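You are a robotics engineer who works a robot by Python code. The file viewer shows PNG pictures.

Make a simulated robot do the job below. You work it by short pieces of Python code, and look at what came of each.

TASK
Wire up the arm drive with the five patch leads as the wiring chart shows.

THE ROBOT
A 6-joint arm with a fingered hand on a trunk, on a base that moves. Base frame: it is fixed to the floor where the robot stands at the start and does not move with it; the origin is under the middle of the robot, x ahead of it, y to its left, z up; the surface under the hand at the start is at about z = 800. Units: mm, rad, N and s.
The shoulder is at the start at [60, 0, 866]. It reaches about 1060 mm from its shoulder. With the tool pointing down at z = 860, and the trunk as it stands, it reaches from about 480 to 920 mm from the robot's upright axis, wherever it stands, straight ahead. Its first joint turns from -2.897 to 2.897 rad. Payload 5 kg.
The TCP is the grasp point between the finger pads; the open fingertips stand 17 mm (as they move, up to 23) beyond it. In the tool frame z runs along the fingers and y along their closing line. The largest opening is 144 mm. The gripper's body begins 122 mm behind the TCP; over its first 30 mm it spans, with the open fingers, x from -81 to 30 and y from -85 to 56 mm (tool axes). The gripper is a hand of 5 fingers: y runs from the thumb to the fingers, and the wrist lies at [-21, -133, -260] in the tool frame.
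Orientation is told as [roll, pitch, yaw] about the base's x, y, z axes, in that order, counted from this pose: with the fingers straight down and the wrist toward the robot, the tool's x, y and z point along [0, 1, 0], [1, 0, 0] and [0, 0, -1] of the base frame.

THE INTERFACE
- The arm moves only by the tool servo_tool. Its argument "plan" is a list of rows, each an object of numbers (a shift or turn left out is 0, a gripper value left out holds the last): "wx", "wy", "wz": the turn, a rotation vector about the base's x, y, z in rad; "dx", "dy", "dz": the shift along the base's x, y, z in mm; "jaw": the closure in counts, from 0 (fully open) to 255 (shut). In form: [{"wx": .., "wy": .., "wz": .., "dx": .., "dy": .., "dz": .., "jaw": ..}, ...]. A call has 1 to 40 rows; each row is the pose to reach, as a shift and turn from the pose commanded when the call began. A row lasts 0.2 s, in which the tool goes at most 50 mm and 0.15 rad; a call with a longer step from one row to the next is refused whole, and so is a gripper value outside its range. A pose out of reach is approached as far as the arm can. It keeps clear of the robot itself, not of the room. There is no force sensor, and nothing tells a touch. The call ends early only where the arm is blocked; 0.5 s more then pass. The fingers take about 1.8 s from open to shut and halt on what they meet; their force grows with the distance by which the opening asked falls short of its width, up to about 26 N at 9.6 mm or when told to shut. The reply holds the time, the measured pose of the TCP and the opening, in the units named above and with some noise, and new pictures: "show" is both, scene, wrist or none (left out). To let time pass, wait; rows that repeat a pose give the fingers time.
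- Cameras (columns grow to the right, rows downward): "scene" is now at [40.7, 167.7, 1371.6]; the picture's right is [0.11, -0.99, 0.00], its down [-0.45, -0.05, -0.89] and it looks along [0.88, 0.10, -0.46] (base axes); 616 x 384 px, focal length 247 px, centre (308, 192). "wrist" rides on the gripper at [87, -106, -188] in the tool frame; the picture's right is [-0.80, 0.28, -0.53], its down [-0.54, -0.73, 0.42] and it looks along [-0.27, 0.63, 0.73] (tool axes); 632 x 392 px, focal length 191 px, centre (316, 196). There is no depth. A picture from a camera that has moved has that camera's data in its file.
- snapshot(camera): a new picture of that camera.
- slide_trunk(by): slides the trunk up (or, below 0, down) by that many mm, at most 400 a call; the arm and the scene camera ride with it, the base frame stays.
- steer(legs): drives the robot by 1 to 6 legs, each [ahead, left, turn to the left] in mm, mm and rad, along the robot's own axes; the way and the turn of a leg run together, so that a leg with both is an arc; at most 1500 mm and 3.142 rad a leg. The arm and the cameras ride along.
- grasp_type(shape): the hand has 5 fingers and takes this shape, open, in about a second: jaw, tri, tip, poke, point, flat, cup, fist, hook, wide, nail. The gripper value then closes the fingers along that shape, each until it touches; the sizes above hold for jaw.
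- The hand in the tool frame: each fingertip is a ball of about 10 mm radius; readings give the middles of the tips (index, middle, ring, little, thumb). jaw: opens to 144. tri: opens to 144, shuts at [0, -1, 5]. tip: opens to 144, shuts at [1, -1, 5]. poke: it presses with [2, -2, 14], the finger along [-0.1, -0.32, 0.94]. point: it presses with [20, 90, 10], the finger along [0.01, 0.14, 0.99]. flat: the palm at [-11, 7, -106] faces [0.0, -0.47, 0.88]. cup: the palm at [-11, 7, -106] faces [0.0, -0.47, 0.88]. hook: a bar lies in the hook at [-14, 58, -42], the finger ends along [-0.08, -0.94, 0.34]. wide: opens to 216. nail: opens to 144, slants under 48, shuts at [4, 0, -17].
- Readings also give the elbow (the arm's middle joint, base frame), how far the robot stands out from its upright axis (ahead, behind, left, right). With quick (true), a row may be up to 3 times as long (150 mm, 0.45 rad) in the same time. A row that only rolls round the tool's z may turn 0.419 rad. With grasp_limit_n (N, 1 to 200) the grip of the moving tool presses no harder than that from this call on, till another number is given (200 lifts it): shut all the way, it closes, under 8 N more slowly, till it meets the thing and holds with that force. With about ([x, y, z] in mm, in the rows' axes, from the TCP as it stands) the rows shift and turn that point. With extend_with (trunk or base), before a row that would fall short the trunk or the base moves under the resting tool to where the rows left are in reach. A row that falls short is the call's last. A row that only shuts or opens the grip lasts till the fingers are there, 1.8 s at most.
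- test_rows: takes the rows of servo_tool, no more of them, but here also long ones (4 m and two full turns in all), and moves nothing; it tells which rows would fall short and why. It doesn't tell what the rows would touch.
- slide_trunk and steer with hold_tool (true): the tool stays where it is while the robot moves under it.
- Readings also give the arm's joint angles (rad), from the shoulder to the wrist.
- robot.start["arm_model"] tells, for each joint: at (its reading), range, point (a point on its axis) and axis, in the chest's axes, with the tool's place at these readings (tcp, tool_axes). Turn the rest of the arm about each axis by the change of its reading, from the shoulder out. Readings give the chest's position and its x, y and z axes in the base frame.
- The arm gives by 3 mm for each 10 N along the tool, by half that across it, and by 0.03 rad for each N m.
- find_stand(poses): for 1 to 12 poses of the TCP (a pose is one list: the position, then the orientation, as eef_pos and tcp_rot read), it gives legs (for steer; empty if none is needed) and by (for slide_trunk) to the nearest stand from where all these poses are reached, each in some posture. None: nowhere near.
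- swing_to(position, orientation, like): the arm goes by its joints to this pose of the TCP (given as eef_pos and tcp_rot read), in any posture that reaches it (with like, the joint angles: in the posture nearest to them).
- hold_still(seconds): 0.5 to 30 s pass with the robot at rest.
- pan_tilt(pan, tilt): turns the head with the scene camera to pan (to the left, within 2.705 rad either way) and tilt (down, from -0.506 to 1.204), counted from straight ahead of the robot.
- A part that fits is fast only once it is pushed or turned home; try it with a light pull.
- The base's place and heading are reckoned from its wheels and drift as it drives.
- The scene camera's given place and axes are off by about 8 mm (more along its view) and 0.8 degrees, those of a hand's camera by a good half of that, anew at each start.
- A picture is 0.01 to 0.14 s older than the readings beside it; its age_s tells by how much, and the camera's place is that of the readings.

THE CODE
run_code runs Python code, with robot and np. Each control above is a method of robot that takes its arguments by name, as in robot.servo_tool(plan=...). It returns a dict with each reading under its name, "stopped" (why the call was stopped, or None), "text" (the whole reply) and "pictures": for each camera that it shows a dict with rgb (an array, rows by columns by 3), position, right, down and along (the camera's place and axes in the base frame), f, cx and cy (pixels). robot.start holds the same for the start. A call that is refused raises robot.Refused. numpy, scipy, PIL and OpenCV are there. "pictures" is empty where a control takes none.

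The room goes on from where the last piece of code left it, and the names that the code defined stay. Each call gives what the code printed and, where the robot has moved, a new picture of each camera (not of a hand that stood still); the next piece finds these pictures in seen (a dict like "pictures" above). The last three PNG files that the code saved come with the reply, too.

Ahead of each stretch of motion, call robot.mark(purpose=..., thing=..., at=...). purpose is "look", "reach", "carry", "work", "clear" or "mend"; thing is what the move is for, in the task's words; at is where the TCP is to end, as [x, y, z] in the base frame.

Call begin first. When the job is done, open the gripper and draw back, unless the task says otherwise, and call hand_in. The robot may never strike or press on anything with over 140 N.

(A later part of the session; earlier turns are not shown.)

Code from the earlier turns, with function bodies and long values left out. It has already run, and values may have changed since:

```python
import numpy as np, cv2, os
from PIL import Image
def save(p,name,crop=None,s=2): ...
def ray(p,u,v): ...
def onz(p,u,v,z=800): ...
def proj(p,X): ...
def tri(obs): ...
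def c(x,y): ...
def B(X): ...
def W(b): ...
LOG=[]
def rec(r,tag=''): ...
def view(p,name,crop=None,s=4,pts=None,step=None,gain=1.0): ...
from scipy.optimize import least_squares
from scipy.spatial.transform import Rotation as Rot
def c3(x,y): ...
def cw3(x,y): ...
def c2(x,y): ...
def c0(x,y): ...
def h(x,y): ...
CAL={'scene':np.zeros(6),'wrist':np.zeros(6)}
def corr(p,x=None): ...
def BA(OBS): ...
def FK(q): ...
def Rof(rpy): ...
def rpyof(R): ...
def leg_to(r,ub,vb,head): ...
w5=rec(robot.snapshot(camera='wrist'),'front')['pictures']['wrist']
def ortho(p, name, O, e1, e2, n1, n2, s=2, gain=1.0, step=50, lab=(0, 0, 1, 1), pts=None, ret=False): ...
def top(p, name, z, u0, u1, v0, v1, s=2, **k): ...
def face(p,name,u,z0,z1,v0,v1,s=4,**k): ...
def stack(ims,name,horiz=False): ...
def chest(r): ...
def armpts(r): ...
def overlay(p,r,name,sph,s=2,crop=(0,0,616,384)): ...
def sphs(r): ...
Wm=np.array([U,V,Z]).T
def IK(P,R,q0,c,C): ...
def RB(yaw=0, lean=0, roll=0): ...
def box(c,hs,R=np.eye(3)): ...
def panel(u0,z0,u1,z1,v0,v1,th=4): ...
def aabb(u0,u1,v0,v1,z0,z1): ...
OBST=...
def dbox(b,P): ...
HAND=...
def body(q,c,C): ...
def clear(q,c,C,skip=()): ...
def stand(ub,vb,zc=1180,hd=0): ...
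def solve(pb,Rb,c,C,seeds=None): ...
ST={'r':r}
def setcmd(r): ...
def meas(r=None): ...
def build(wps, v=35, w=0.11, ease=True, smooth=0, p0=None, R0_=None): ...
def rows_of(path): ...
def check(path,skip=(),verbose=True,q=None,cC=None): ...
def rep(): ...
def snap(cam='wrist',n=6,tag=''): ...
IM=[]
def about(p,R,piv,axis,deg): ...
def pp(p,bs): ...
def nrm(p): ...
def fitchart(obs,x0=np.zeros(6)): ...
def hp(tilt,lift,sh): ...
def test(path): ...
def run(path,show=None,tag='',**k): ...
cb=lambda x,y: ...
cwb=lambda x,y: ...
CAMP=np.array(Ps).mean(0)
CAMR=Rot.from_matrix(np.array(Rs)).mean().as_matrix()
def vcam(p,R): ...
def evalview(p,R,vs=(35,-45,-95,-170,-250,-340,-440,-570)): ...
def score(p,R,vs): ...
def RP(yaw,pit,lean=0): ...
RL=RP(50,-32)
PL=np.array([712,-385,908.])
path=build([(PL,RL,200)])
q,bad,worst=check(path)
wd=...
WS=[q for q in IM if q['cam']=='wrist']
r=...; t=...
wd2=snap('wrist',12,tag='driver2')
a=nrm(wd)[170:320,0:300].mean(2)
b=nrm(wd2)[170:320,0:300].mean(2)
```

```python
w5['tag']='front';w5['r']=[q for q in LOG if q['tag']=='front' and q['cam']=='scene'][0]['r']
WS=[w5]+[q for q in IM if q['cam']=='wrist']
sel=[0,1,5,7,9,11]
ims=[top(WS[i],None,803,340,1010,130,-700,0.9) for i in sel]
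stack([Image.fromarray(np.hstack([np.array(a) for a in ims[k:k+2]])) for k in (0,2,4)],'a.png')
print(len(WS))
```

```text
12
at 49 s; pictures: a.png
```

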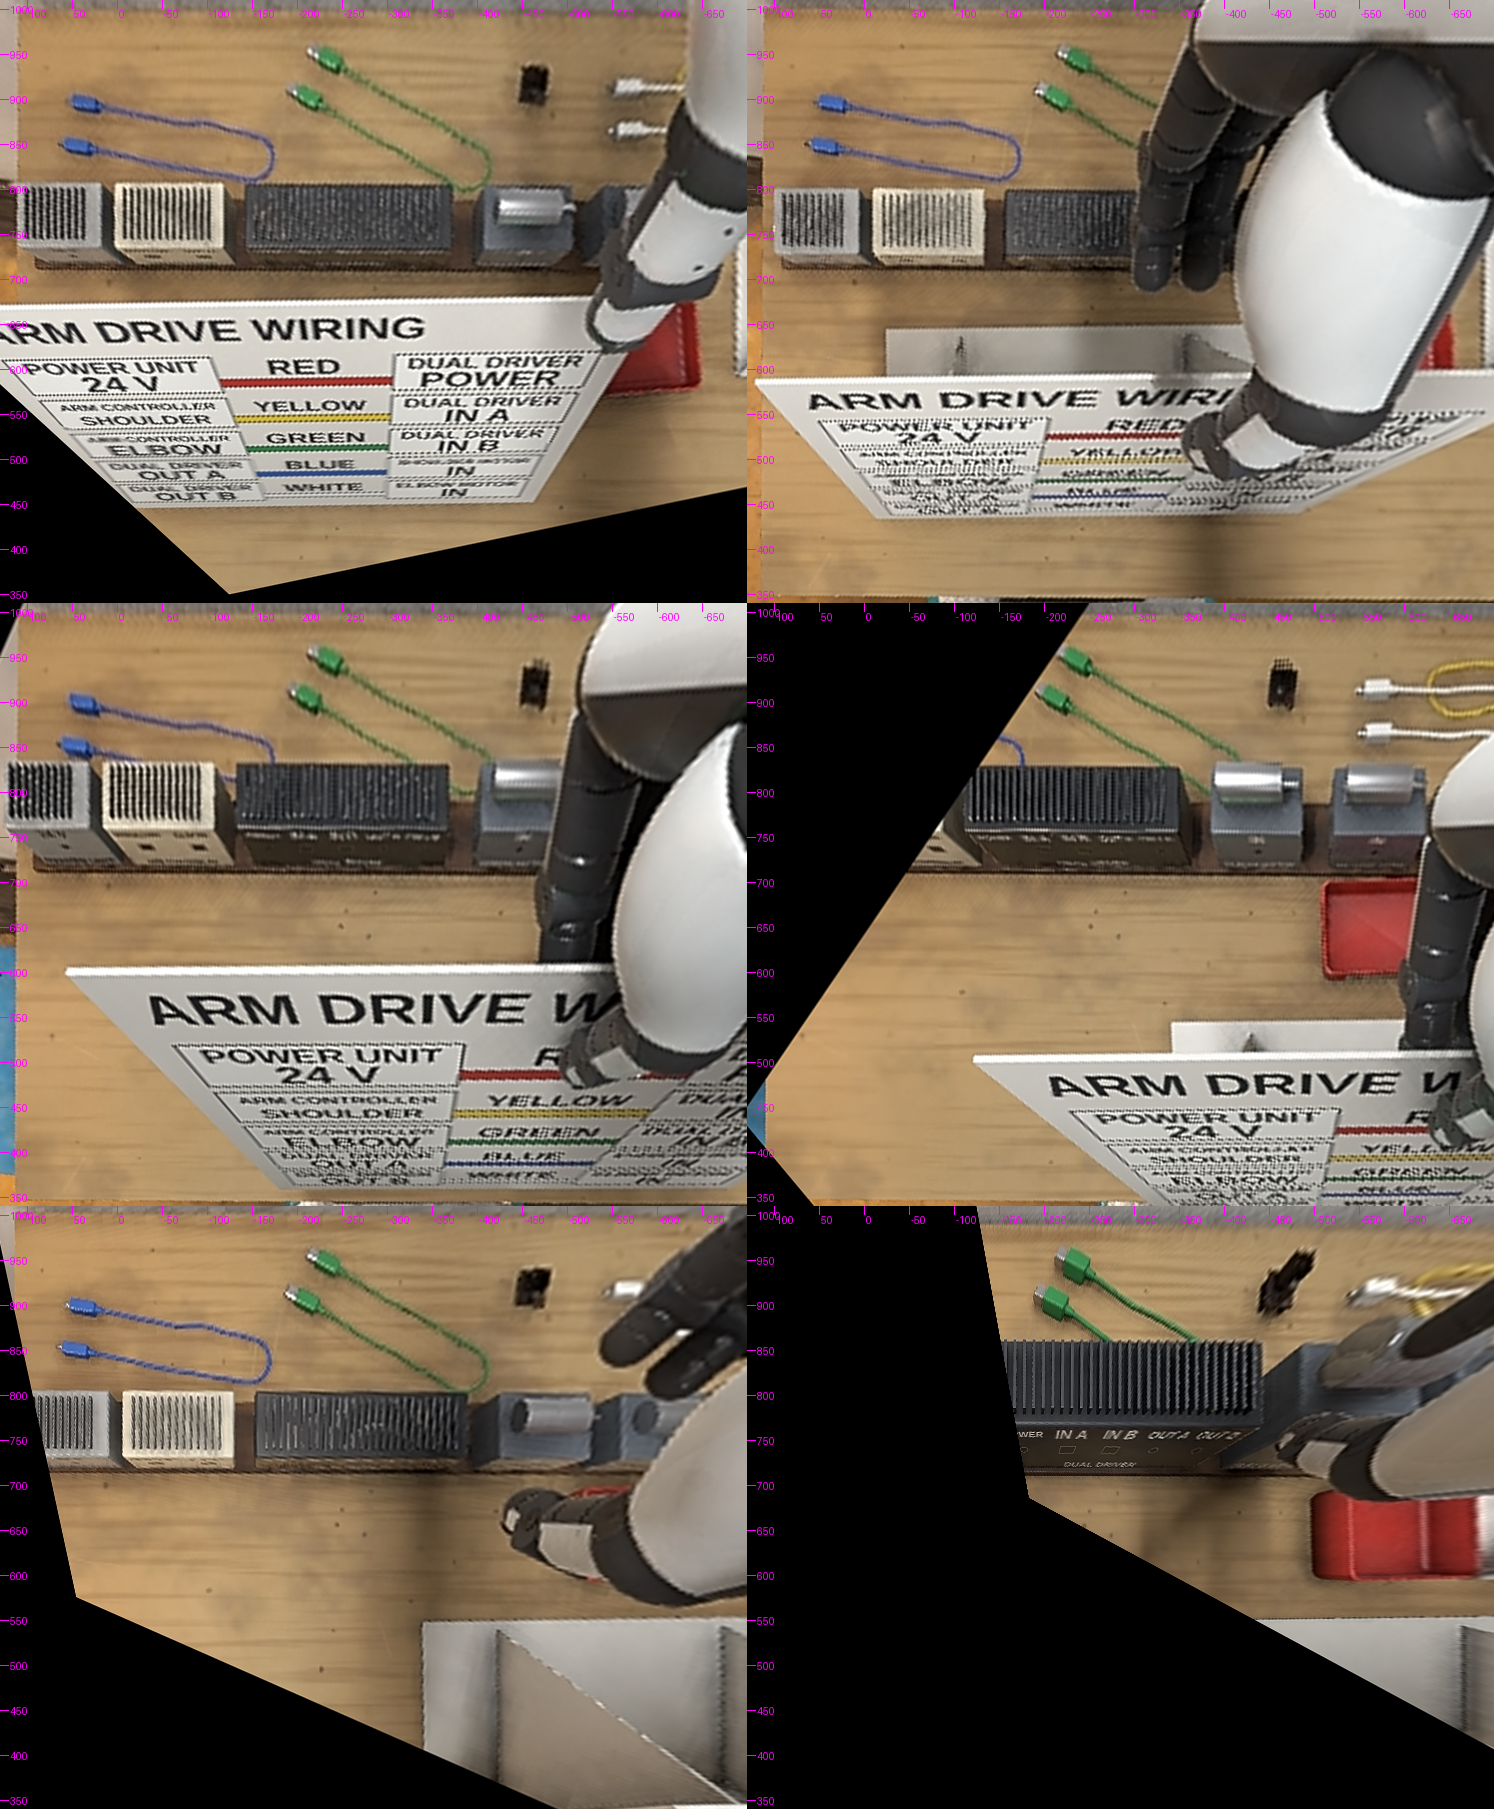

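```python
from scipy import ndimage as ndi
def knots(p,zt=803,thr=0.022):
    im=p['rgb'].astype(np.float32)+1;g=np.log(im.mean(2))
    sm=cv2.blur(im,(3,3));rg=sm[...,0]/sm[...,1];rb=sm[...,0]/sm[...,2]
    wood=(rg>1.1)&(rg<1.42)&(rb>1.35)&(rb<2.5)&(sm.mean(2)>55)
    wood=ndi.binary_erosion(wood,iterations=4)
    out=[];q=corr(p)
    s1=1.1
    gs=ndi.gaussian_filter(g,s1)
    hxx=ndi.gaussian_filter(g,s1,order=(0,2));hyy=ndi.gaussian_filter(g,s1,order=(2,0));hxy=ndi.gaussian_filter(g,s1,order=(1,1))
    lam=((hxx+hyy)/2-np.sqrt(((hxx-hyy)/2)**2+hxy**2))*s1**2
    dog=ndi.gaussian_filter(g,3)-gs
    mx=(dog==ndi.maximum_filter(dog,7))&wood&(lam>thr/3)&(dog>thr)
    for y,x in zip(*np.nonzero(mx)):
        if x<5 or y<5 or x>g.shape[1]-6 or y>g.shape[0]-6: continue
        w=np.clip(dog[y-3:y+4,x-3:x+4]-0.4*dog[y,x],0,None);yy,xx=np.mgrid[-3:4,-3:4]
        u=x+.5+(w*xx).sum()/w.sum();v=y+.5+(w*yy).sum()/w.sum()
        o,d=ray(q,u,v)
        if d[2]>-0.2: continue
        b=B(onz(q,u,v,zt))
        if 350<b[0]<990 and -1100<b[1]<110: out.append((b[0],b[1],u,v,dog[y,x]))
    return np.array(out).reshape(-1,5)
def cluster(views,rad=4.5):
    pts=[(i,)+tuple(k) for i,p in enumerate(views) for k in p['kn']];pts=np.array(pts)
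    from scipy.cluster.hierarchy import fcluster,linkage
    lab=fcluster(linkage(pts[:,1:3],'average'),rad,'distance');T=[]
    for l in set(lab):
        a=pts[lab==l]
        if len(set(a[:,0]))>=3 and len(set(a[:,0]))==len(a): T.append(a)
    return T
for p in WS: p['kn']=knots(p)
print([len(p['kn']) for p in WS])
TR=cluster(WS,6);print(len(TR))
for a in TR: print(a[:,1:3].mean(0),a[:,1:3].std(0),a[:,0].astype(int),'%.3f'%a[:,5].mean())
```

```text
[12, 21, 21, 22, 16, 12, 16, 18, 24, 27, 10, 10]
30
[ 365.38 -987.44] [0.27 0.9 ] [1 2 3] 0.028
[ 383.41 -969.38] [0.66 1.5 ] [1 2 3 4 5] 0.035
[ 375.33 -721.53] [0.63 0.86] [1 2 3 4] 0.042
[ 369.35 -631.2 ] [0.69 1.11] [2 3 4] 0.038
[ 423.26 -648.49] [0.61 0.69] [1 2 3 4] 0.044
[ 441.91 -577.73] [0.1  0.37] [1 2 3] 0.047
[ 881.99 -487.27] [0.59 1.26] [6 7 8] 0.042
[ 833.27 -120.92] [2.   1.27] [1 2 3 9] 0.041
[ 852.43 -190.82] [1.45 0.66] [1 2 3 4] 0.036
[695.93  10.46] [1.66 1.28] [0 1 2 3 5 9] 0.130
[957.06 -42.88] [1.94 1.89] [0 1 2 3 4 5 9] 0.067
[935.51  80.85] [1.45 1.39] [0 1 2 3 9] 0.044
[854.64 106.87] [0.85 0.26] [1 3 4] 0.054
[ 614.66 -372.53] [0.71 2.2 ] [ 9 10 11] 0.057
[ 624.5 -344.3] [0.86 1.51] [6 7 8] 0.035
[ 663.25 -427.49] [0.76 1.65] [5 6 7 8] 0.055
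[ 594.69 -218.71] [0.77 1.24] [6 7 8] 0.054
[ 644.5  -274.99] [0.46 0.17] [ 9 10 11] 0.130
[ 639.32 -280.98] [0.63 1.36] [5 6 7 8] 0.093
[ 650.6  -249.98] [0.7  1.41] [5 6 7 8] 0.097
[ 671.23 -250.15] [0.43 0.05] [ 9 10 11] 0.125
[ 666.19 -256.01] [0.72 1.34] [5 6 7 8] 0.050
[ 577.39 -107.15] [0.93 1.75] [6 7 8] 0.095
[530.11 -26.78] [1.1  1.81] [6 7 8] 0.023
[528.6   72.89] [1.27 0.45] [3 4 5 6] 0.132
[393.2  -23.73] [0.7 0.7] [1 2 3 4 5] 0.028
[410.3  45.3] [0.72 0.79] [1 2 3 4 5] 0.053
[ 386.38 -204.97] [2.14 1.57] [0 2 3 4 6 7 8] 0.047
[ 410.89 -231.5 ] [1.1  0.85] [0 1 2 3 4 6] 0.070
[ 423.09 -243.43] [1.14 1.13] [0 4 6] 0.062
at 49 s; pictures: none, as the robot has not moved
```

```python
def camRP(p):
    R=np.array([p['right'],p['down'],p['along']]).T;u_,_,vt=np.linalg.svd(R);return Wm.T@u_@vt,B(p['position'])
def BA2(views,TR,extra=(),sp=0.5,sr=0.001,spx=0.3,verbose=True,fitf=False):
    # TR: knot tracks on the table plane; extra: list of tracks [(view idx,u,v),...] free 3D
    nv=len(views);RP_=[camRP(p) for p in views]
    vi=[];pi=[];uv=[]
    for j,a in enumerate(TR):
        for o in a: vi.append(int(o[0]));pi.append(j);uv.append(o[3:5])
    nk=len(TR);X0=[np.r_[a[:,1:3].mean(0),803] for a in TR]
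    for j,a in enumerate(extra):
        for o in a: vi.append(o[0]);pi.append(nk+j);uv.append(o[1:3])
        X0.append(B(tri([(corr(views[o[0]]),o[1],o[2]) for o in a])[0]))
    vi=np.array(vi);pi=np.array(pi);uv=np.array(uv);X0=np.array(X0)
    Rs=np.array([a[0] for a in RP_]);Ps=np.array([a[1] for a in RP_])
    def unpack(x): return x[:6],x[6],x[7],x[8:8+6*nv].reshape(nv,6),x[8+6*nv:].reshape(-1,3)
    def res(x):
        m,zt,df,d,X=unpack(x)
        R=Rs@Rot.from_rotvec(m[:3]).as_matrix()@Rot.from_rotvec(d[:,:3]).as_matrix();P=Ps+Rs@m[3:]+d[:,3:]
        c=np.einsum('nji,nj->ni',R[vi],X[pi]-P[vi]);e=(191.2+df)*c[:,:2]/c[:,2:]+[316,196]-uv
        return np.r_[e.ravel()/spx,(X[:nk,2]-zt)/0.2,m[:3]/0.008,m[3:]/8,(d[:,:3]/sr).ravel(),(d[:,3:]/sp).ravel(),df/(2 if fitf else 0.01)]
    x0=np.r_[CAL['wrist'],803,0,np.zeros(6*nv),X0.ravel()]
    s=least_squares(res,x0,loss='soft_l1',x_scale='jac',max_nfev=60)
    m,zt,df,d,X=unpack(s.x);e=s.fun[:2*len(vi)].reshape(-1,2)*spx
    cov=np.linalg.inv(s.jac.T@s.jac);sd=np.sqrt(np.diag(cov))
    if verbose:
        print('mount deg',np.degrees(m[:3]),'+-',np.degrees(sd[:3]),'mm',m[3:],'+-',sd[3:6],'zt %.2f+-%.2f df %.2f'%(zt,sd[6],df),'rms %.3f med %.3f'%(np.sqrt((e**2).mean()),np.median(np.abs(e))))
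        print('per view rms',[round(float(np.sqrt((e[vi==i]**2).mean())),2) for i in range(nv) if (vi==i).any()])
    return m,zt,d,X,e,vi,pi,sd
TR=cluster(WS,11);print(len(TR))
for sp,sr in [(0.01,0.00002),(0.5,0.001)]:
    m,zt,d,X,e,vi,pi,sd=BA2(WS,TR,sp=sp,sr=sr)
print(np.c_[np.degrees(d[:,:3]),d[:,3:]])
m,zt,d,X,e,vi,pi,sd=BA2(WS,TR,fitf=True)
```

```text
31
mount deg [-0.02  0.04 -0.43] +- [0.05 0.06 0.06] mm [  1.13   4.27 -13.84] +- [0.7  0.95 0.84] zt 800.86+-0.63 df -0.00 rms 0.419 med 0.203
per view rms [0.66, 0.18, 0.36, 0.21, 0.46, 0.27, 0.76, 0.54, 0.24, 0.21, 0.28, 0.6]
mount deg [ 0.1   0.08 -0.33] +- [0.07 0.1  0.11] mm [ -0.46   5.38 -14.41] +- [1.32 1.78 1.82] zt 800.59+-1.50 df 0.00 rms 0.211 med 0.072
per view rms [0.35, 0.09, 0.23, 0.16, 0.47, 0.12, 0.14, 0.1, 0.1, 0.11, 0.11, 0.08]
[[-0.02 -0.02  0.04 -0.11  0.19  0.23]
 [ 0.01 -0.01 -0.04 -0.12  0.03  0.2 ]
 [ 0.    0.01  0.02 -0.02 -0.73 -0.75]
 [ 0.    0.01  0.03  0.24  0.12  0.09]
 [ 0.04  0.05 -0.01  0.62  0.18  0.06]
 [-0.02  0.01 -0.04 -0.19 -0.31 -0.19]
 [-0.1   0.02 -0.05 -0.35 -0.73 -0.06]
 [ 0.05 -0.08 -0.04 -0.15  0.35  0.23]
 [ 0.03 -0.    0.06  0.3   0.16  0.03]
 [-0.09  0.01  0.02 -0.13  0.04 -0.4 ]
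 [ 0.01 -0.01 -0.   -0.35  0.14  0.33]
 [ 0.01 -0.01  0.01  0.68 -0.01 -0.09]]
mount deg [ 0.11  0.08 -0.33] +- [0.08 0.1  0.11] mm [ -0.49   5.39 -14.49] +- [1.36 1.8  1.97] zt 800.54+-1.59 df 0.06 rms 0.210 med 0.072
per view rms [0.35, 0.09, 0.23, 0.16, 0.47, 0.12, 0.14, 0.1, 0.1, 0.11, 0.11, 0.08]
at 49 s; pictures: none, as the robot has not moved
```

```python
m,zt,d,X,e,vi,pi,sd=BA2(WS,TR,verbose=False);CAL['wrist']=m.copy();ZT=zt
def body(q,c,C):
    t,R,pts,ax=FK(q);t=C@t+c;R=C@R;pts=pts@C.T+c;ax=ax@C.T;w=pts[5]
    S=[(w,52,'wrist')]+[(w-ax[4]*k,42+k/35,'fore') for k in range(30,400,25)]+[(w+ax[6]*k,40,'flange') for k in (40,70,100,130)]+[(t+R@np.array(a),b,'cam' if a[0]>40 else 'hand') for a,b in HAND]
    S+=[(pts[1]+(pts[3]-pts[1])*k,72,'upper') for k in np.linspace(0.1,1,8)]
    return np.array([s[0] for s in S])@Wm,np.array([s[1] for s in S]),[s[2] for s in S]
HAND=[([90,-118,-196],22),([50,-100,-188],20),([-21,-10,-120],42),([-50,15,-95],32),([0,15,-100],32),([-58,25,-58],14),([-38,28,-43],13),([-14,28,-37],13),([10,55,-70],16),([6,45,-30],12),([5,-45,-85],27),([0,-45,-45],15),([0,-35,-20],12)]
OBST['dev']=aabb(716,786,80,-362,800,870);OBST['mot']=aabb(716,786,-392,-610,800,864);OBST['motc']=aabb(738,768,-405,-600,800,892)
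stack([top(WS[i],None,807,820,1000,-500,-900,3.5,step=20) for i in (7,8)],'a.png')
for lean in (0,-5,-10):
    Rw=RB(90,lean);Pw=np.array([866,-566,817.])
    path=build([(np.array([760,-420,960]),RP(70,-12),195),(np.array([850,-540,950]),Rw,195),(Pw+[0,0,60],Rw,195),(Pw,Rw,195)],smooth=1)
    check(path)
for v_ in (-335,-438,-562):
  for lean in (0,-5,-10,-15,-20):
    so=solve([690,v_,842],RB(0,lean),*chest(ST['r']),seeds=[[0,0.3,0,2,-1,1,2]])
    print(v_,lean,so,[a for a in clear(so[0],*chest(ST['r']))[:3]] if so else None)
```

```text
rows 15 maxdq 0.73 qend [ 0.47  0.63  0.    1.51  0.47  0.56 -1.08] bad [] {'dev': (41, 'hand', 0), 'chart': (-7, 'wrist', 2), 'mot': (20, 'hand', 14), 'motc': (27, 'hand', 14), 'chart2': (50, 'wrist', 14), 'wall': (66, 'hand', 13)}
rows 15 maxdq 0.77 qend [ 0.5   0.66  0.    1.47  0.53  0.66 -1.15] bad [] {'dev': (41, 'hand', 0), 'chart': (-7, 'wrist', 2), 'mot': (20, 'hand', 14), 'motc': (27, 'hand', 14), 'chart2': (28, 'wrist', 14), 'wall': (66, 'hand', 13)}
rows 15 maxdq 0.82 qend [ 0.53  0.7   0.    1.42  0.57  0.76 -1.2 ] bad [] {'dev': (41, 'hand', 0), 'chart': (-7, 'wrist', 2), 'mot': (20, 'hand', 14), 'motc': (27, 'hand', 14), 'chart2': (5, 'wrist', 14), 'wall': (66, 'hand', 13)}
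-335 0 [array([-0.23,  0.32,  0.  ,  1.93, -1.08,  1.38,  1.78])] [(13, 'mot', 'hand'), (14, 'dev', 'hand'), (29, 'motc', 'hand')]
-335 -5 [array([-0.24,  0.27,  0.  ,  2.  , -1.1 ,  1.3 ,  1.91])] [(15, 'mot', 'hand'), (16, 'dev', 'hand'), (35, 'motc', 'hand')]
-335 -10 [array([-0.25,  0.23,  0.  ,  2.08, -1.14,  1.22,  2.05])] [(17, 'dev', 'hand'), (17, 'mot', 'hand'), (40, 'motc', 'hand')]
-335 -15 [array([-0.27,  0.19,  0.  ,  2.15, -1.19,  1.14,  2.2 ])] [(19, 'dev', 'hand'), (20, 'mot', 'hand'), (44, 'motc', 'hand')]
-335 -20 [array([-0.28,  0.16,  0.  ,  2.21, -1.25,  1.08,  2.35])] [(21, 'dev', 'hand'), (22, 'mot', 'hand'), (46, 'motc', 'hand')]
-438 0 [array([-0.02,  0.29,  0.  ,  1.97, -1.11,  1.24,  1.71])] [(10, 'mot', 'hand'), (27, 'motc', 'hand'), (29, 'dev', 'hand')]
-438 -5 [array([-0.02,  0.24,  0.  ,  2.05, -1.13,  1.14,  1.83])] [(12, 'mot', 'hand'), (31, 'dev', 'hand'), (33, 'motc', 'hand')]
-438 -10 [array([-0.02,  0.19,  0.  ,  2.12, -1.17,  1.05,  1.97])] [(15, 'mot', 'hand'), (25, 'chart', 'fore'), (34, 'dev', 'hand')]
-438 -15 [array([-0.02,  0.15,  0.  ,  2.2 , -1.23,  0.97,  2.13])] [(12, 'chart', 'fore'), (17, 'mot', 'hand'), (36, 'dev', 'hand')]
-438 -20 [array([-0.03,  0.12,  0.  ,  2.27, -1.31,  0.89,  2.3 ])] [(1, 'chart', 'fore'), (20, 'mot', 'hand'), (37, 'tray', 'hand')]
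-562 0 [array([ 0.24,  0.32,  0.  ,  1.93, -1.12,  1.08,  1.58])] [(10, 'mot', 'hand'), (22, 'tray', 'hand'), (28, 'motc', 'hand')]
-562 -5 [array([ 0.25,  0.27,  0.  ,  2.01, -1.14,  0.97,  1.71])] [(12, 'mot', 'hand'), (22, 'tray', 'hand'), (29, 'chart', 'fore')]
-562 -10 [array([ 0.26,  0.23,  0.  ,  2.08, -1.17,  0.86,  1.85])] [(14, 'chart', 'fore'), (15, 'mot', 'hand'), (22, 'tray', 'hand')]
-562 -15 [array([ 0.27,  0.19,  0.  ,  2.15, -1.24,  0.76,  2.01])] [(-2, 'chart', 'fore'), (17, 'mot', 'hand'), (21, 'tray', 'hand')]
-562 -20 [array([ 0.28,  0.16,  0.  ,  2.22, -1.34,  0.67,  2.2 ])] [(-20, 'chart', 'fore'), (20, 'mot', 'hand'), (21, 'tray', 'hand')]
at 49 s; pictures: a.png
```

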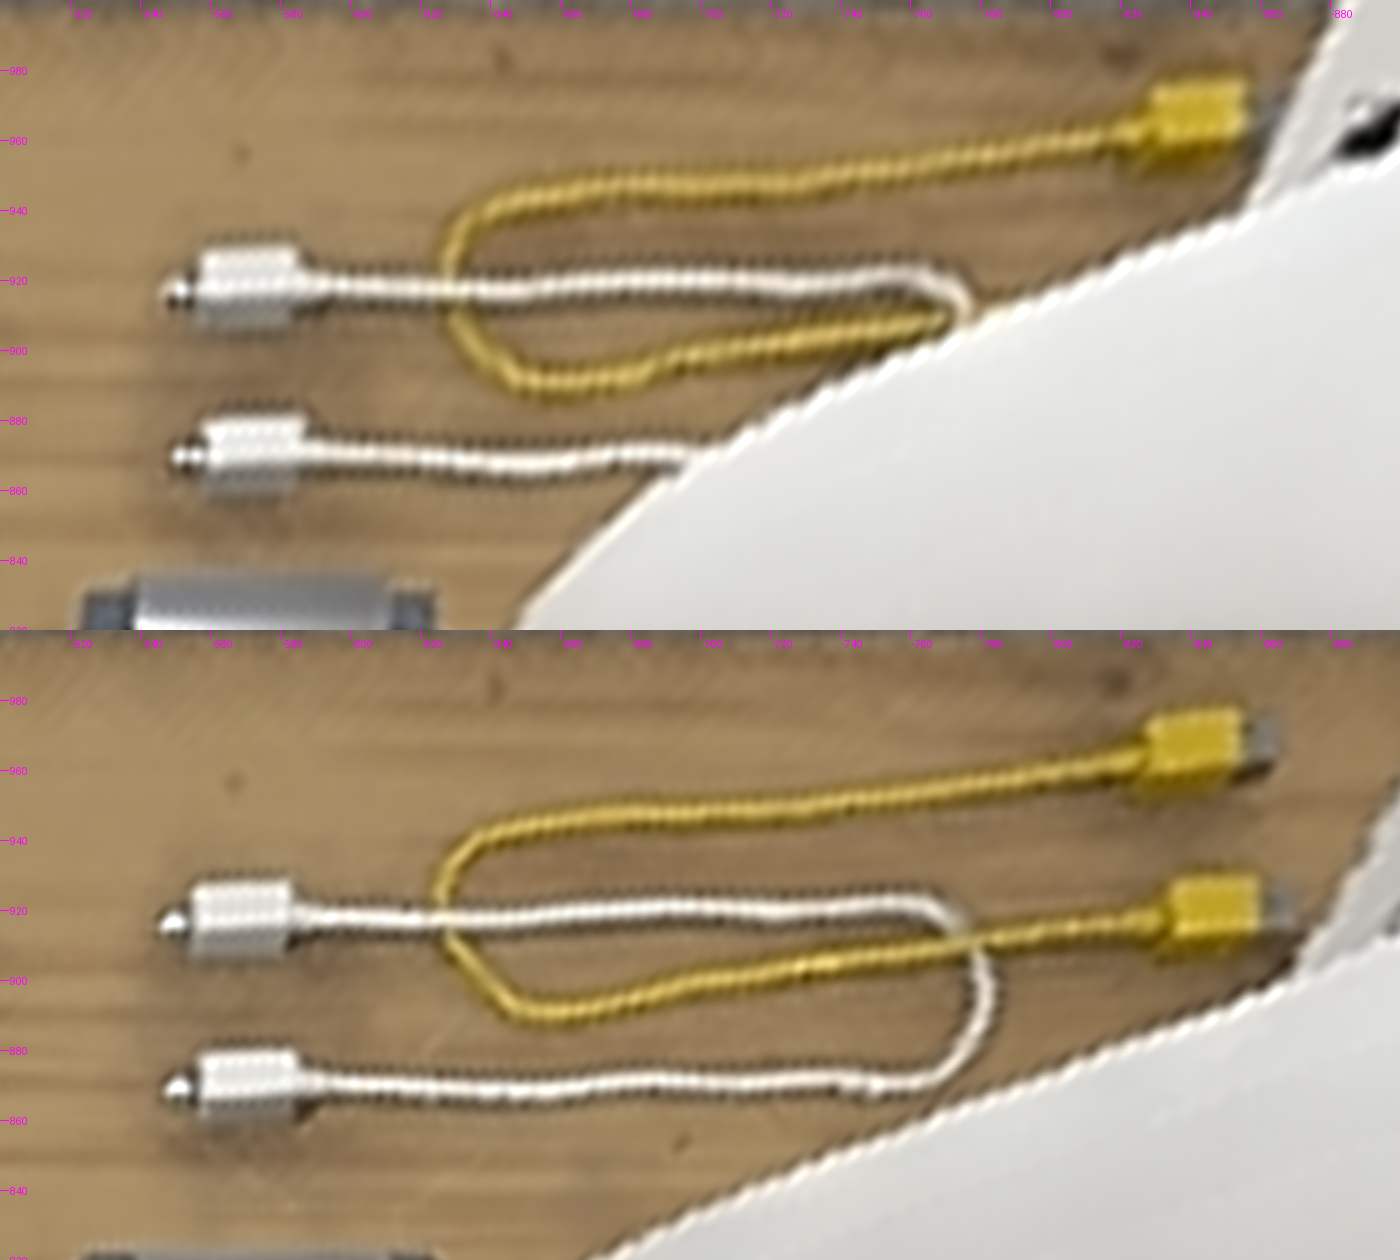

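```python
Rw=RB(90,-4);Pw=np.array([870,-572,817.])
path=build([(np.array([770,-385,945]),RP(55,-8),195),(np.array([835,-450,960]),RP(75,2),195),(np.array([868,-550,930]),Rw,195),(Pw+[0,0,55],Rw,195)],smooth=1)
q,bad,worst=check(path);t=test(path);print(t[:40])
def go(path,minc=12,skip=(),**k):
    q,bad,worst=check(path,skip);t=test(path)
    if not t.startswith('every') or bad or min(v[0] for v in worst.values())<minc:
        print('NOT RUN',t[:200]);return None
    return run(path,**k)
robot.mark(purpose="reach",thing="white lead, first plug",at=W(Pw).tolist())
if go(path,18):
    w=snap('wrist',8,tag='whiteB');print(ST['r']['fingertips'])
    view(w,'a.png',(230,150,400,300),7);top(w,'b.png',807,820,1000,-440,-700,4,step=10)
```

```text
rows 14 maxdq 0.38 qend [ 0.5   0.61  0.    1.41  0.39  0.75 -1.05] bad [] {'dev': (39, 'hand', 0), 'chart': (38, 'fore', 1), 'mot': (44, 'hand', 13), 'motc': (47, 'hand', 13), 'chart2': (48, 'flange', 13), 'wall': (62, 'hand', 13)}
every row is in reach
fingertips at the 
rows 14 maxdq 0.38 qend [ 0.5   0.61  0.    1.41  0.39  0.75 -1.05] bad [] {'dev': (39, 'hand', 0), 'chart': (38, 'fore', 1), 'mot': (44, 'hand', 13), 'motc': (47, 'hand', 13), 'chart2': (48, 'flange', 13), 'wall': (62, 'hand', 13)}
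t 52.6 pos [ 869.95 -571.55  871.6 ] err [-0.05  0.45 -0.4 ] rot err(deg) [ 0.24 -0.52 -0.19] w 32.8 q [0.499, 0.602, 0.0, 1.424, 0.415, 0.735, -1.063]
[[0.2, 25.9, 4.9], [-12.0, -5.5, -67.0], [-35.1, -9.7, -78.0], [-50.7, -11.8, -88.3], [0.0, -28.1, 4.3]]
at 53 s; pictures: scene, wrist, a.png, b.png
```

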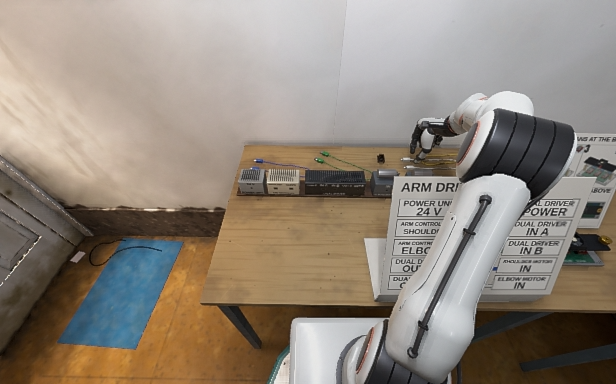

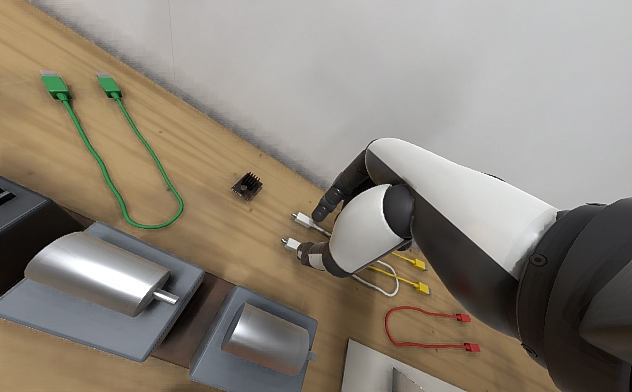

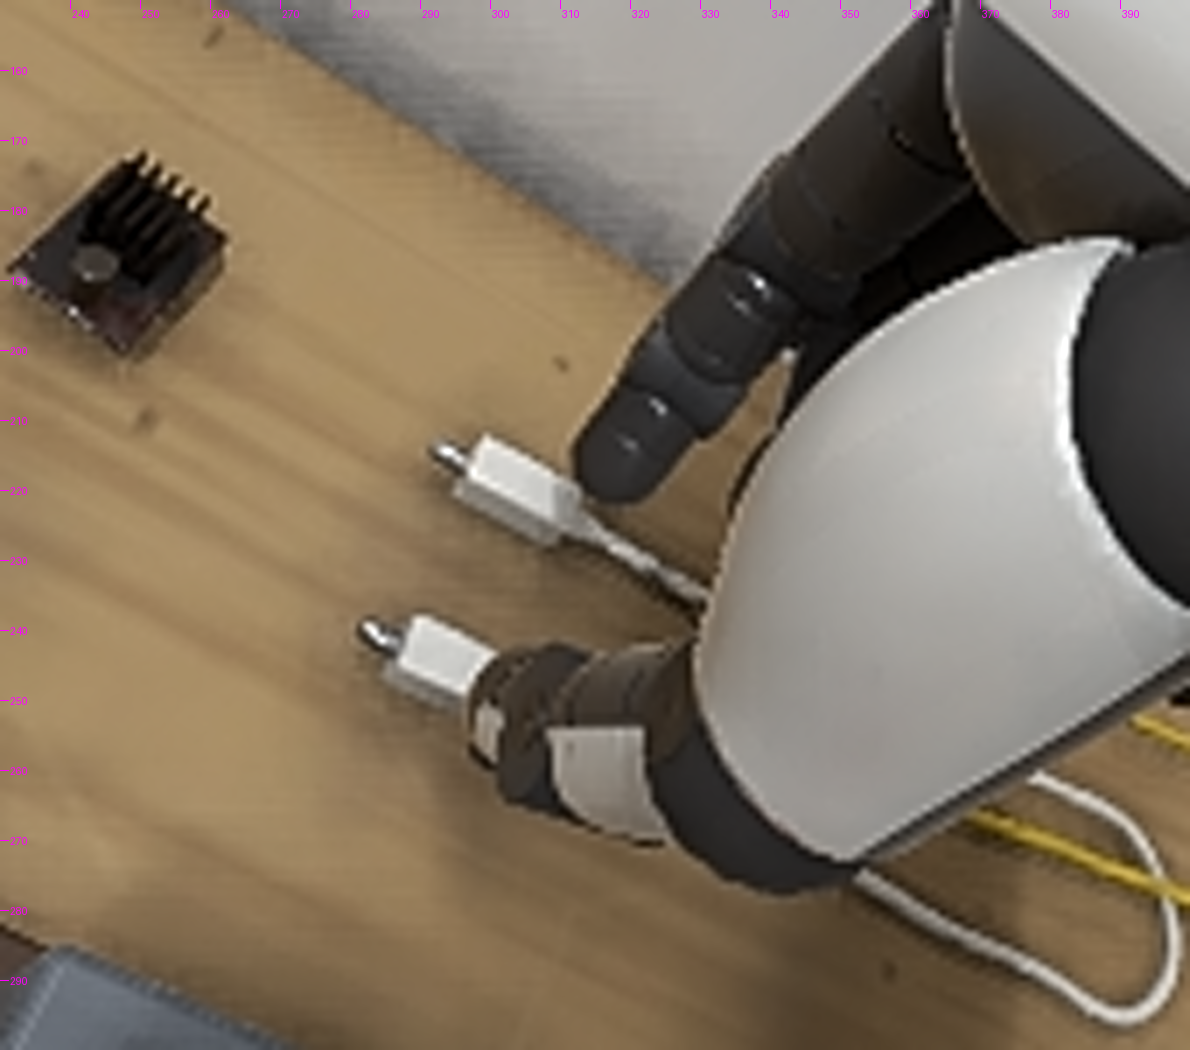

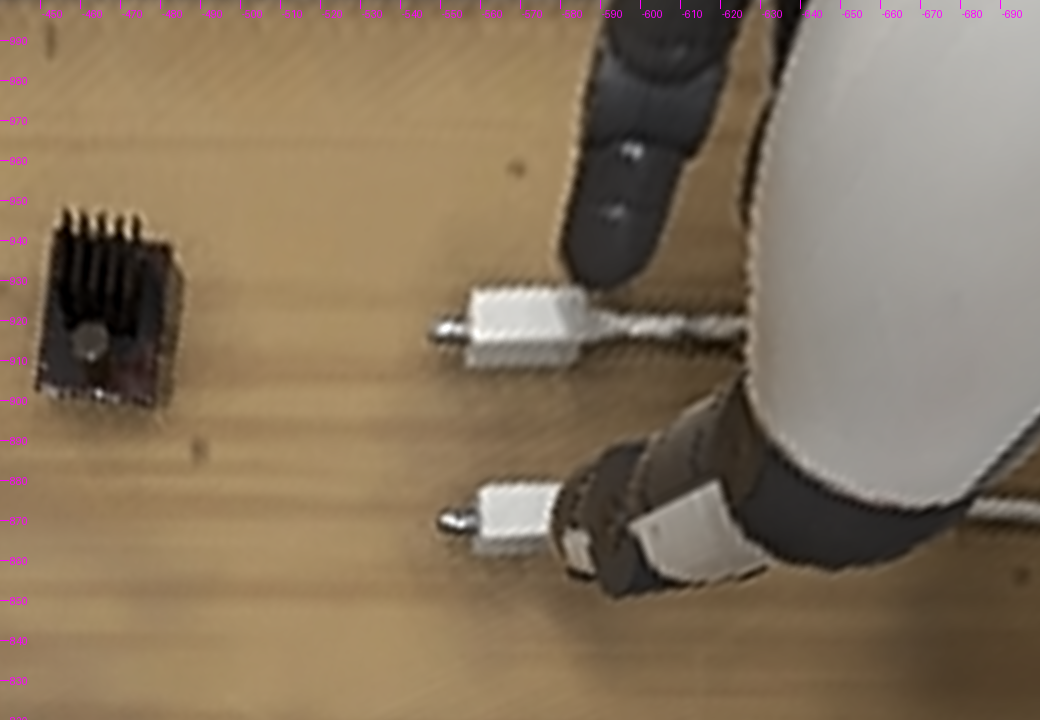

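```python
def onu(p,x,y,u):
    o,d=ray(p,x,y);o=B(o);d=B(d);return o+d*(u-o[0])/d[0]
def onv(p,x,y,v):
    o,d=ray(p,x,y);o=B(o);d=B(d);return o+d*(v-o[1])/d[1]
cc=lambda x,y:(230+x/7,150+y/7)
q=corr(w)
b1=B(onz(q,*cc(453,495),ZT));b2=B(onz(q,*cc(548,547),ZT));print(b1,b2)
t1=onu(q,*cc(467,473),b1[0]);t2=onu(q,*cc(563,522),b2[0]);print(t1,t2)
for H in (12,13,14):print(H,[B(onz(q,*cc(*a),ZT+H)) for a in [(485,435),(467,473),(563,522),(582,487),(414,613),(397,656)]],B(onz(q,*cc(432,447),ZT+H/2)),B(onz(q,*cc(360,624),ZT+H/2)))
print(B(onz(q,*cc(384,674),ZT)))
# fingertips overlay
p_,R_=meas();ft=np.array(ST['r']['fingertips'])
def toolpose(p): # tool pose implied by the picture's camera data
    R,P=camRP(p);Rt=R@CAMR.T;return P-Rt@CAMP,Rt
tp,tR=toolpose(w);print(tp)
overlay(dict(w,rgb=w['rgb'].astype(np.uint8)),None,'a.png',[(W(tp+tR@ft[0]),10),(W(tp+tR@ft[4]),10)],12,(270,190,360,280))
view(w,'b.png',(330,220,500,370),6)
```

```text
[ 912.22 -558.26  800.59] [ 912.68 -584.95  800.59]
[ 912.22 -556.62  812.18] [ 912.68 -582.06  813.73]
12 [array([ 923.47, -556.87,  812.59]), array([ 911.96, -556.53,  812.59]), array([ 913.39, -582.43,  812.59]), array([ 924.58, -583.91,  812.59]), array([ 875.28, -558.06,  812.59]), array([ 865.01, -558.34,  812.59])] [ 917.1  -547.7   806.59] [ 870.09 -549.58  806.59]
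13 [array([ 922.8 , -556.64,  813.59]), array([ 911.34, -556.3 ,  813.59]), array([ 912.76, -582.11,  813.59]), array([ 923.91, -583.58,  813.59]), array([ 874.8 , -557.83,  813.59]), array([ 864.57, -558.11,  813.59])] [ 916.78 -547.6   807.09] [ 869.86 -549.49  807.09]
14 [array([ 922.14, -556.41,  814.59]), array([ 910.72, -556.07,  814.59]), array([ 912.14, -581.78,  814.59]), array([ 923.24, -583.25,  814.59]), array([ 874.32, -557.59,  814.59]), array([ 864.13, -557.88,  814.59])] [ 916.47 -547.51  807.59] [ 869.64 -549.39  807.59]
[ 865.33 -560.08  800.59]
[ 870.33 -571.98  871.89]
at 53 s; pictures: a.png, b.png
```

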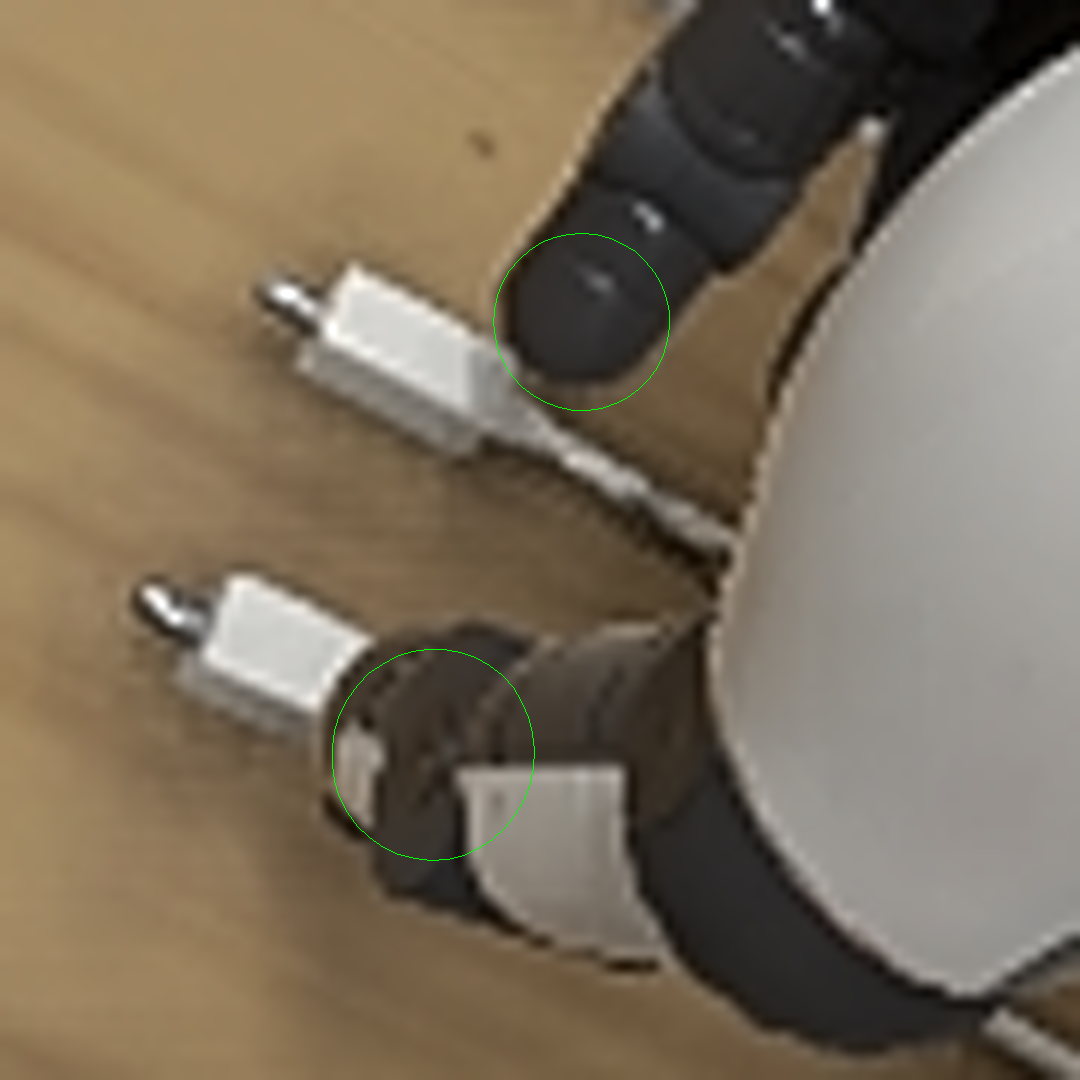

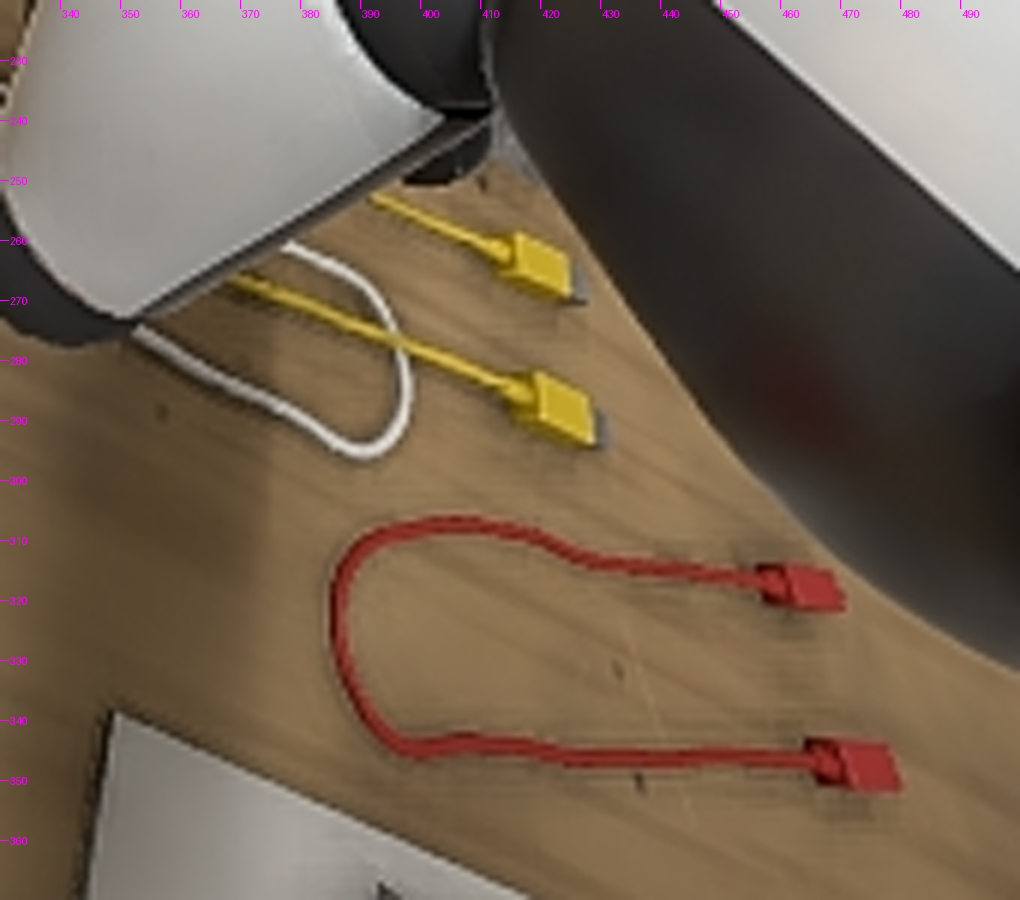

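```python
Pw=np.array([871.0,-573.7,814.5])
r=run(build([(Pw+[0,0,12],Rw,208,22),(Pw,Rw,210,7)]))
w1=snap('wrist',8,tag='whiteB_down');print(toolpose(w1)[0],r['fingertips'])
view(w1,'a.png',(270,190,360,280),11)
```

```text
t 54.1 pos [ 871.16 -573.32  817.2 ] err [0.16 0.38 2.7 ] rot err(deg) [ 0.24 -0.52 -0.19] w 26.2 q [0.503, 0.67, 0.0, 1.456, 0.532, 0.644, -1.15]
[ 869.53 -572.46  817.73] [[1.9, 22.0, 5.5], [-13.4, -5.3, -67.2], [-35.6, -10.0, -79.0], [-50.7, -11.8, -88.3], [-0.2, -22.1, 4.1]]
at 54 s; pictures: scene, wrist, a.png
```

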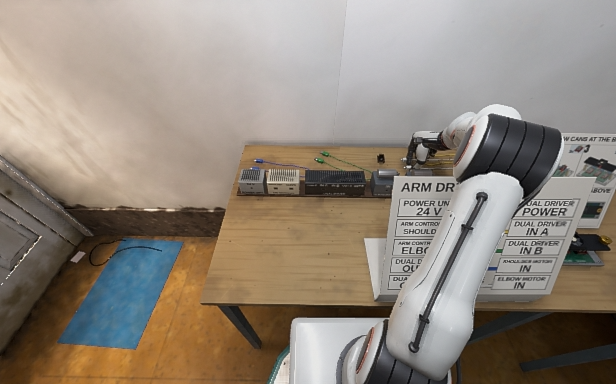

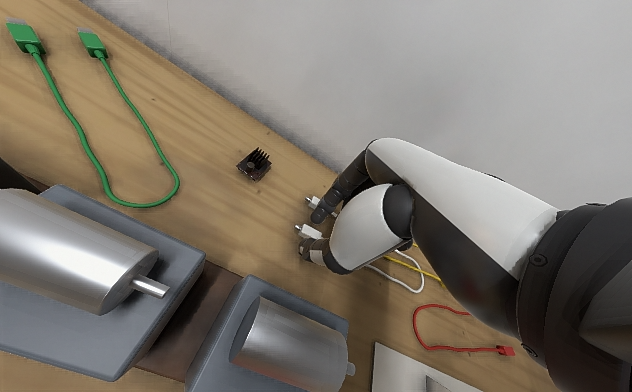

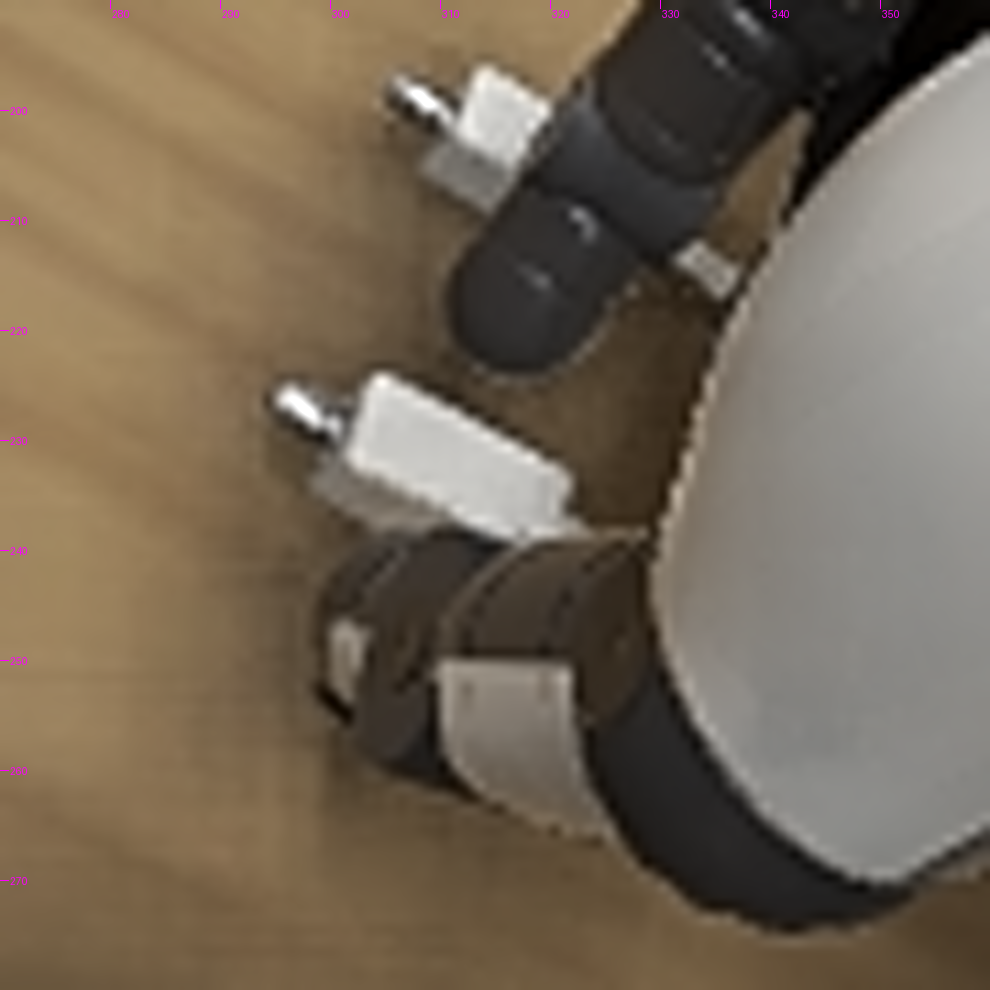

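```python
Pw=np.array([871.5,-573.9,816.6])
r=run([(Pw,Rw,218),(Pw,Rw,255)],grasp_limit_n=200)
print(r['fingertips'])
w2=snap('wrist',8,tag='whiteB_grip');print(toolpose(w2)[0])
robot.mark(purpose="carry",thing="white lead, first plug, to ELBOW MOTOR IN",at=W([690,-438,842]).tolist())
r=run(build([(Pw+[0,2,8],Rw,255,8),(Pw+[0,12,30],Rw,255,16)]))
w3_=snap('wrist',8,tag='whiteB_lift');print(toolpose(w3_)[0],r['fingertips'])
def crop(p,box_,s,gain=1.0):
    view(p,'/tmp/t.png',box_,s,gain=gain);return Image.open('/tmp/t.png').copy()
stack([crop(w2,(285,205,345,265),12),crop(w3_,(285,205,345,265),12)],'a.png',True)
```

```text
t 55.2 pos [ 871.93 -573.11  816.7 ] err [0.43 0.79 0.1 ] rot err(deg) [ 0.24 -0.52 -0.19] w 19.0 q [0.503, 0.672, 0.0, 1.454, 0.532, 0.642, -1.15]
[[2.3, 14.6, 4.4], [-12.2, -5.0, -76.5], [-34.8, -10.7, -88.2], [-52.5, -8.8, -95.7], [1.0, -14.9, 1.9]]
[ 870.14 -574.02  815.96]
t 56.7 pos [ 872.5  -561.94  845.7 ] err [ 1.   -0.04 -0.9 ] rot err(deg) [ 0.12 -0.46 -0.19] w 18.3 q [0.483, 0.62, 0.0, 1.461, 0.468, 0.674, -1.082]
[ 871.55 -561.54  846.26] [[2.3, 14.6, 4.4], [-12.3, -3.7, -84.6], [-34.9, -7.1, -92.6], [-52.2, -7.6, -100.8], [1.0, -14.9, 1.9]]
at 57 s; pictures: scene, wrist, t.png, a.png
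```

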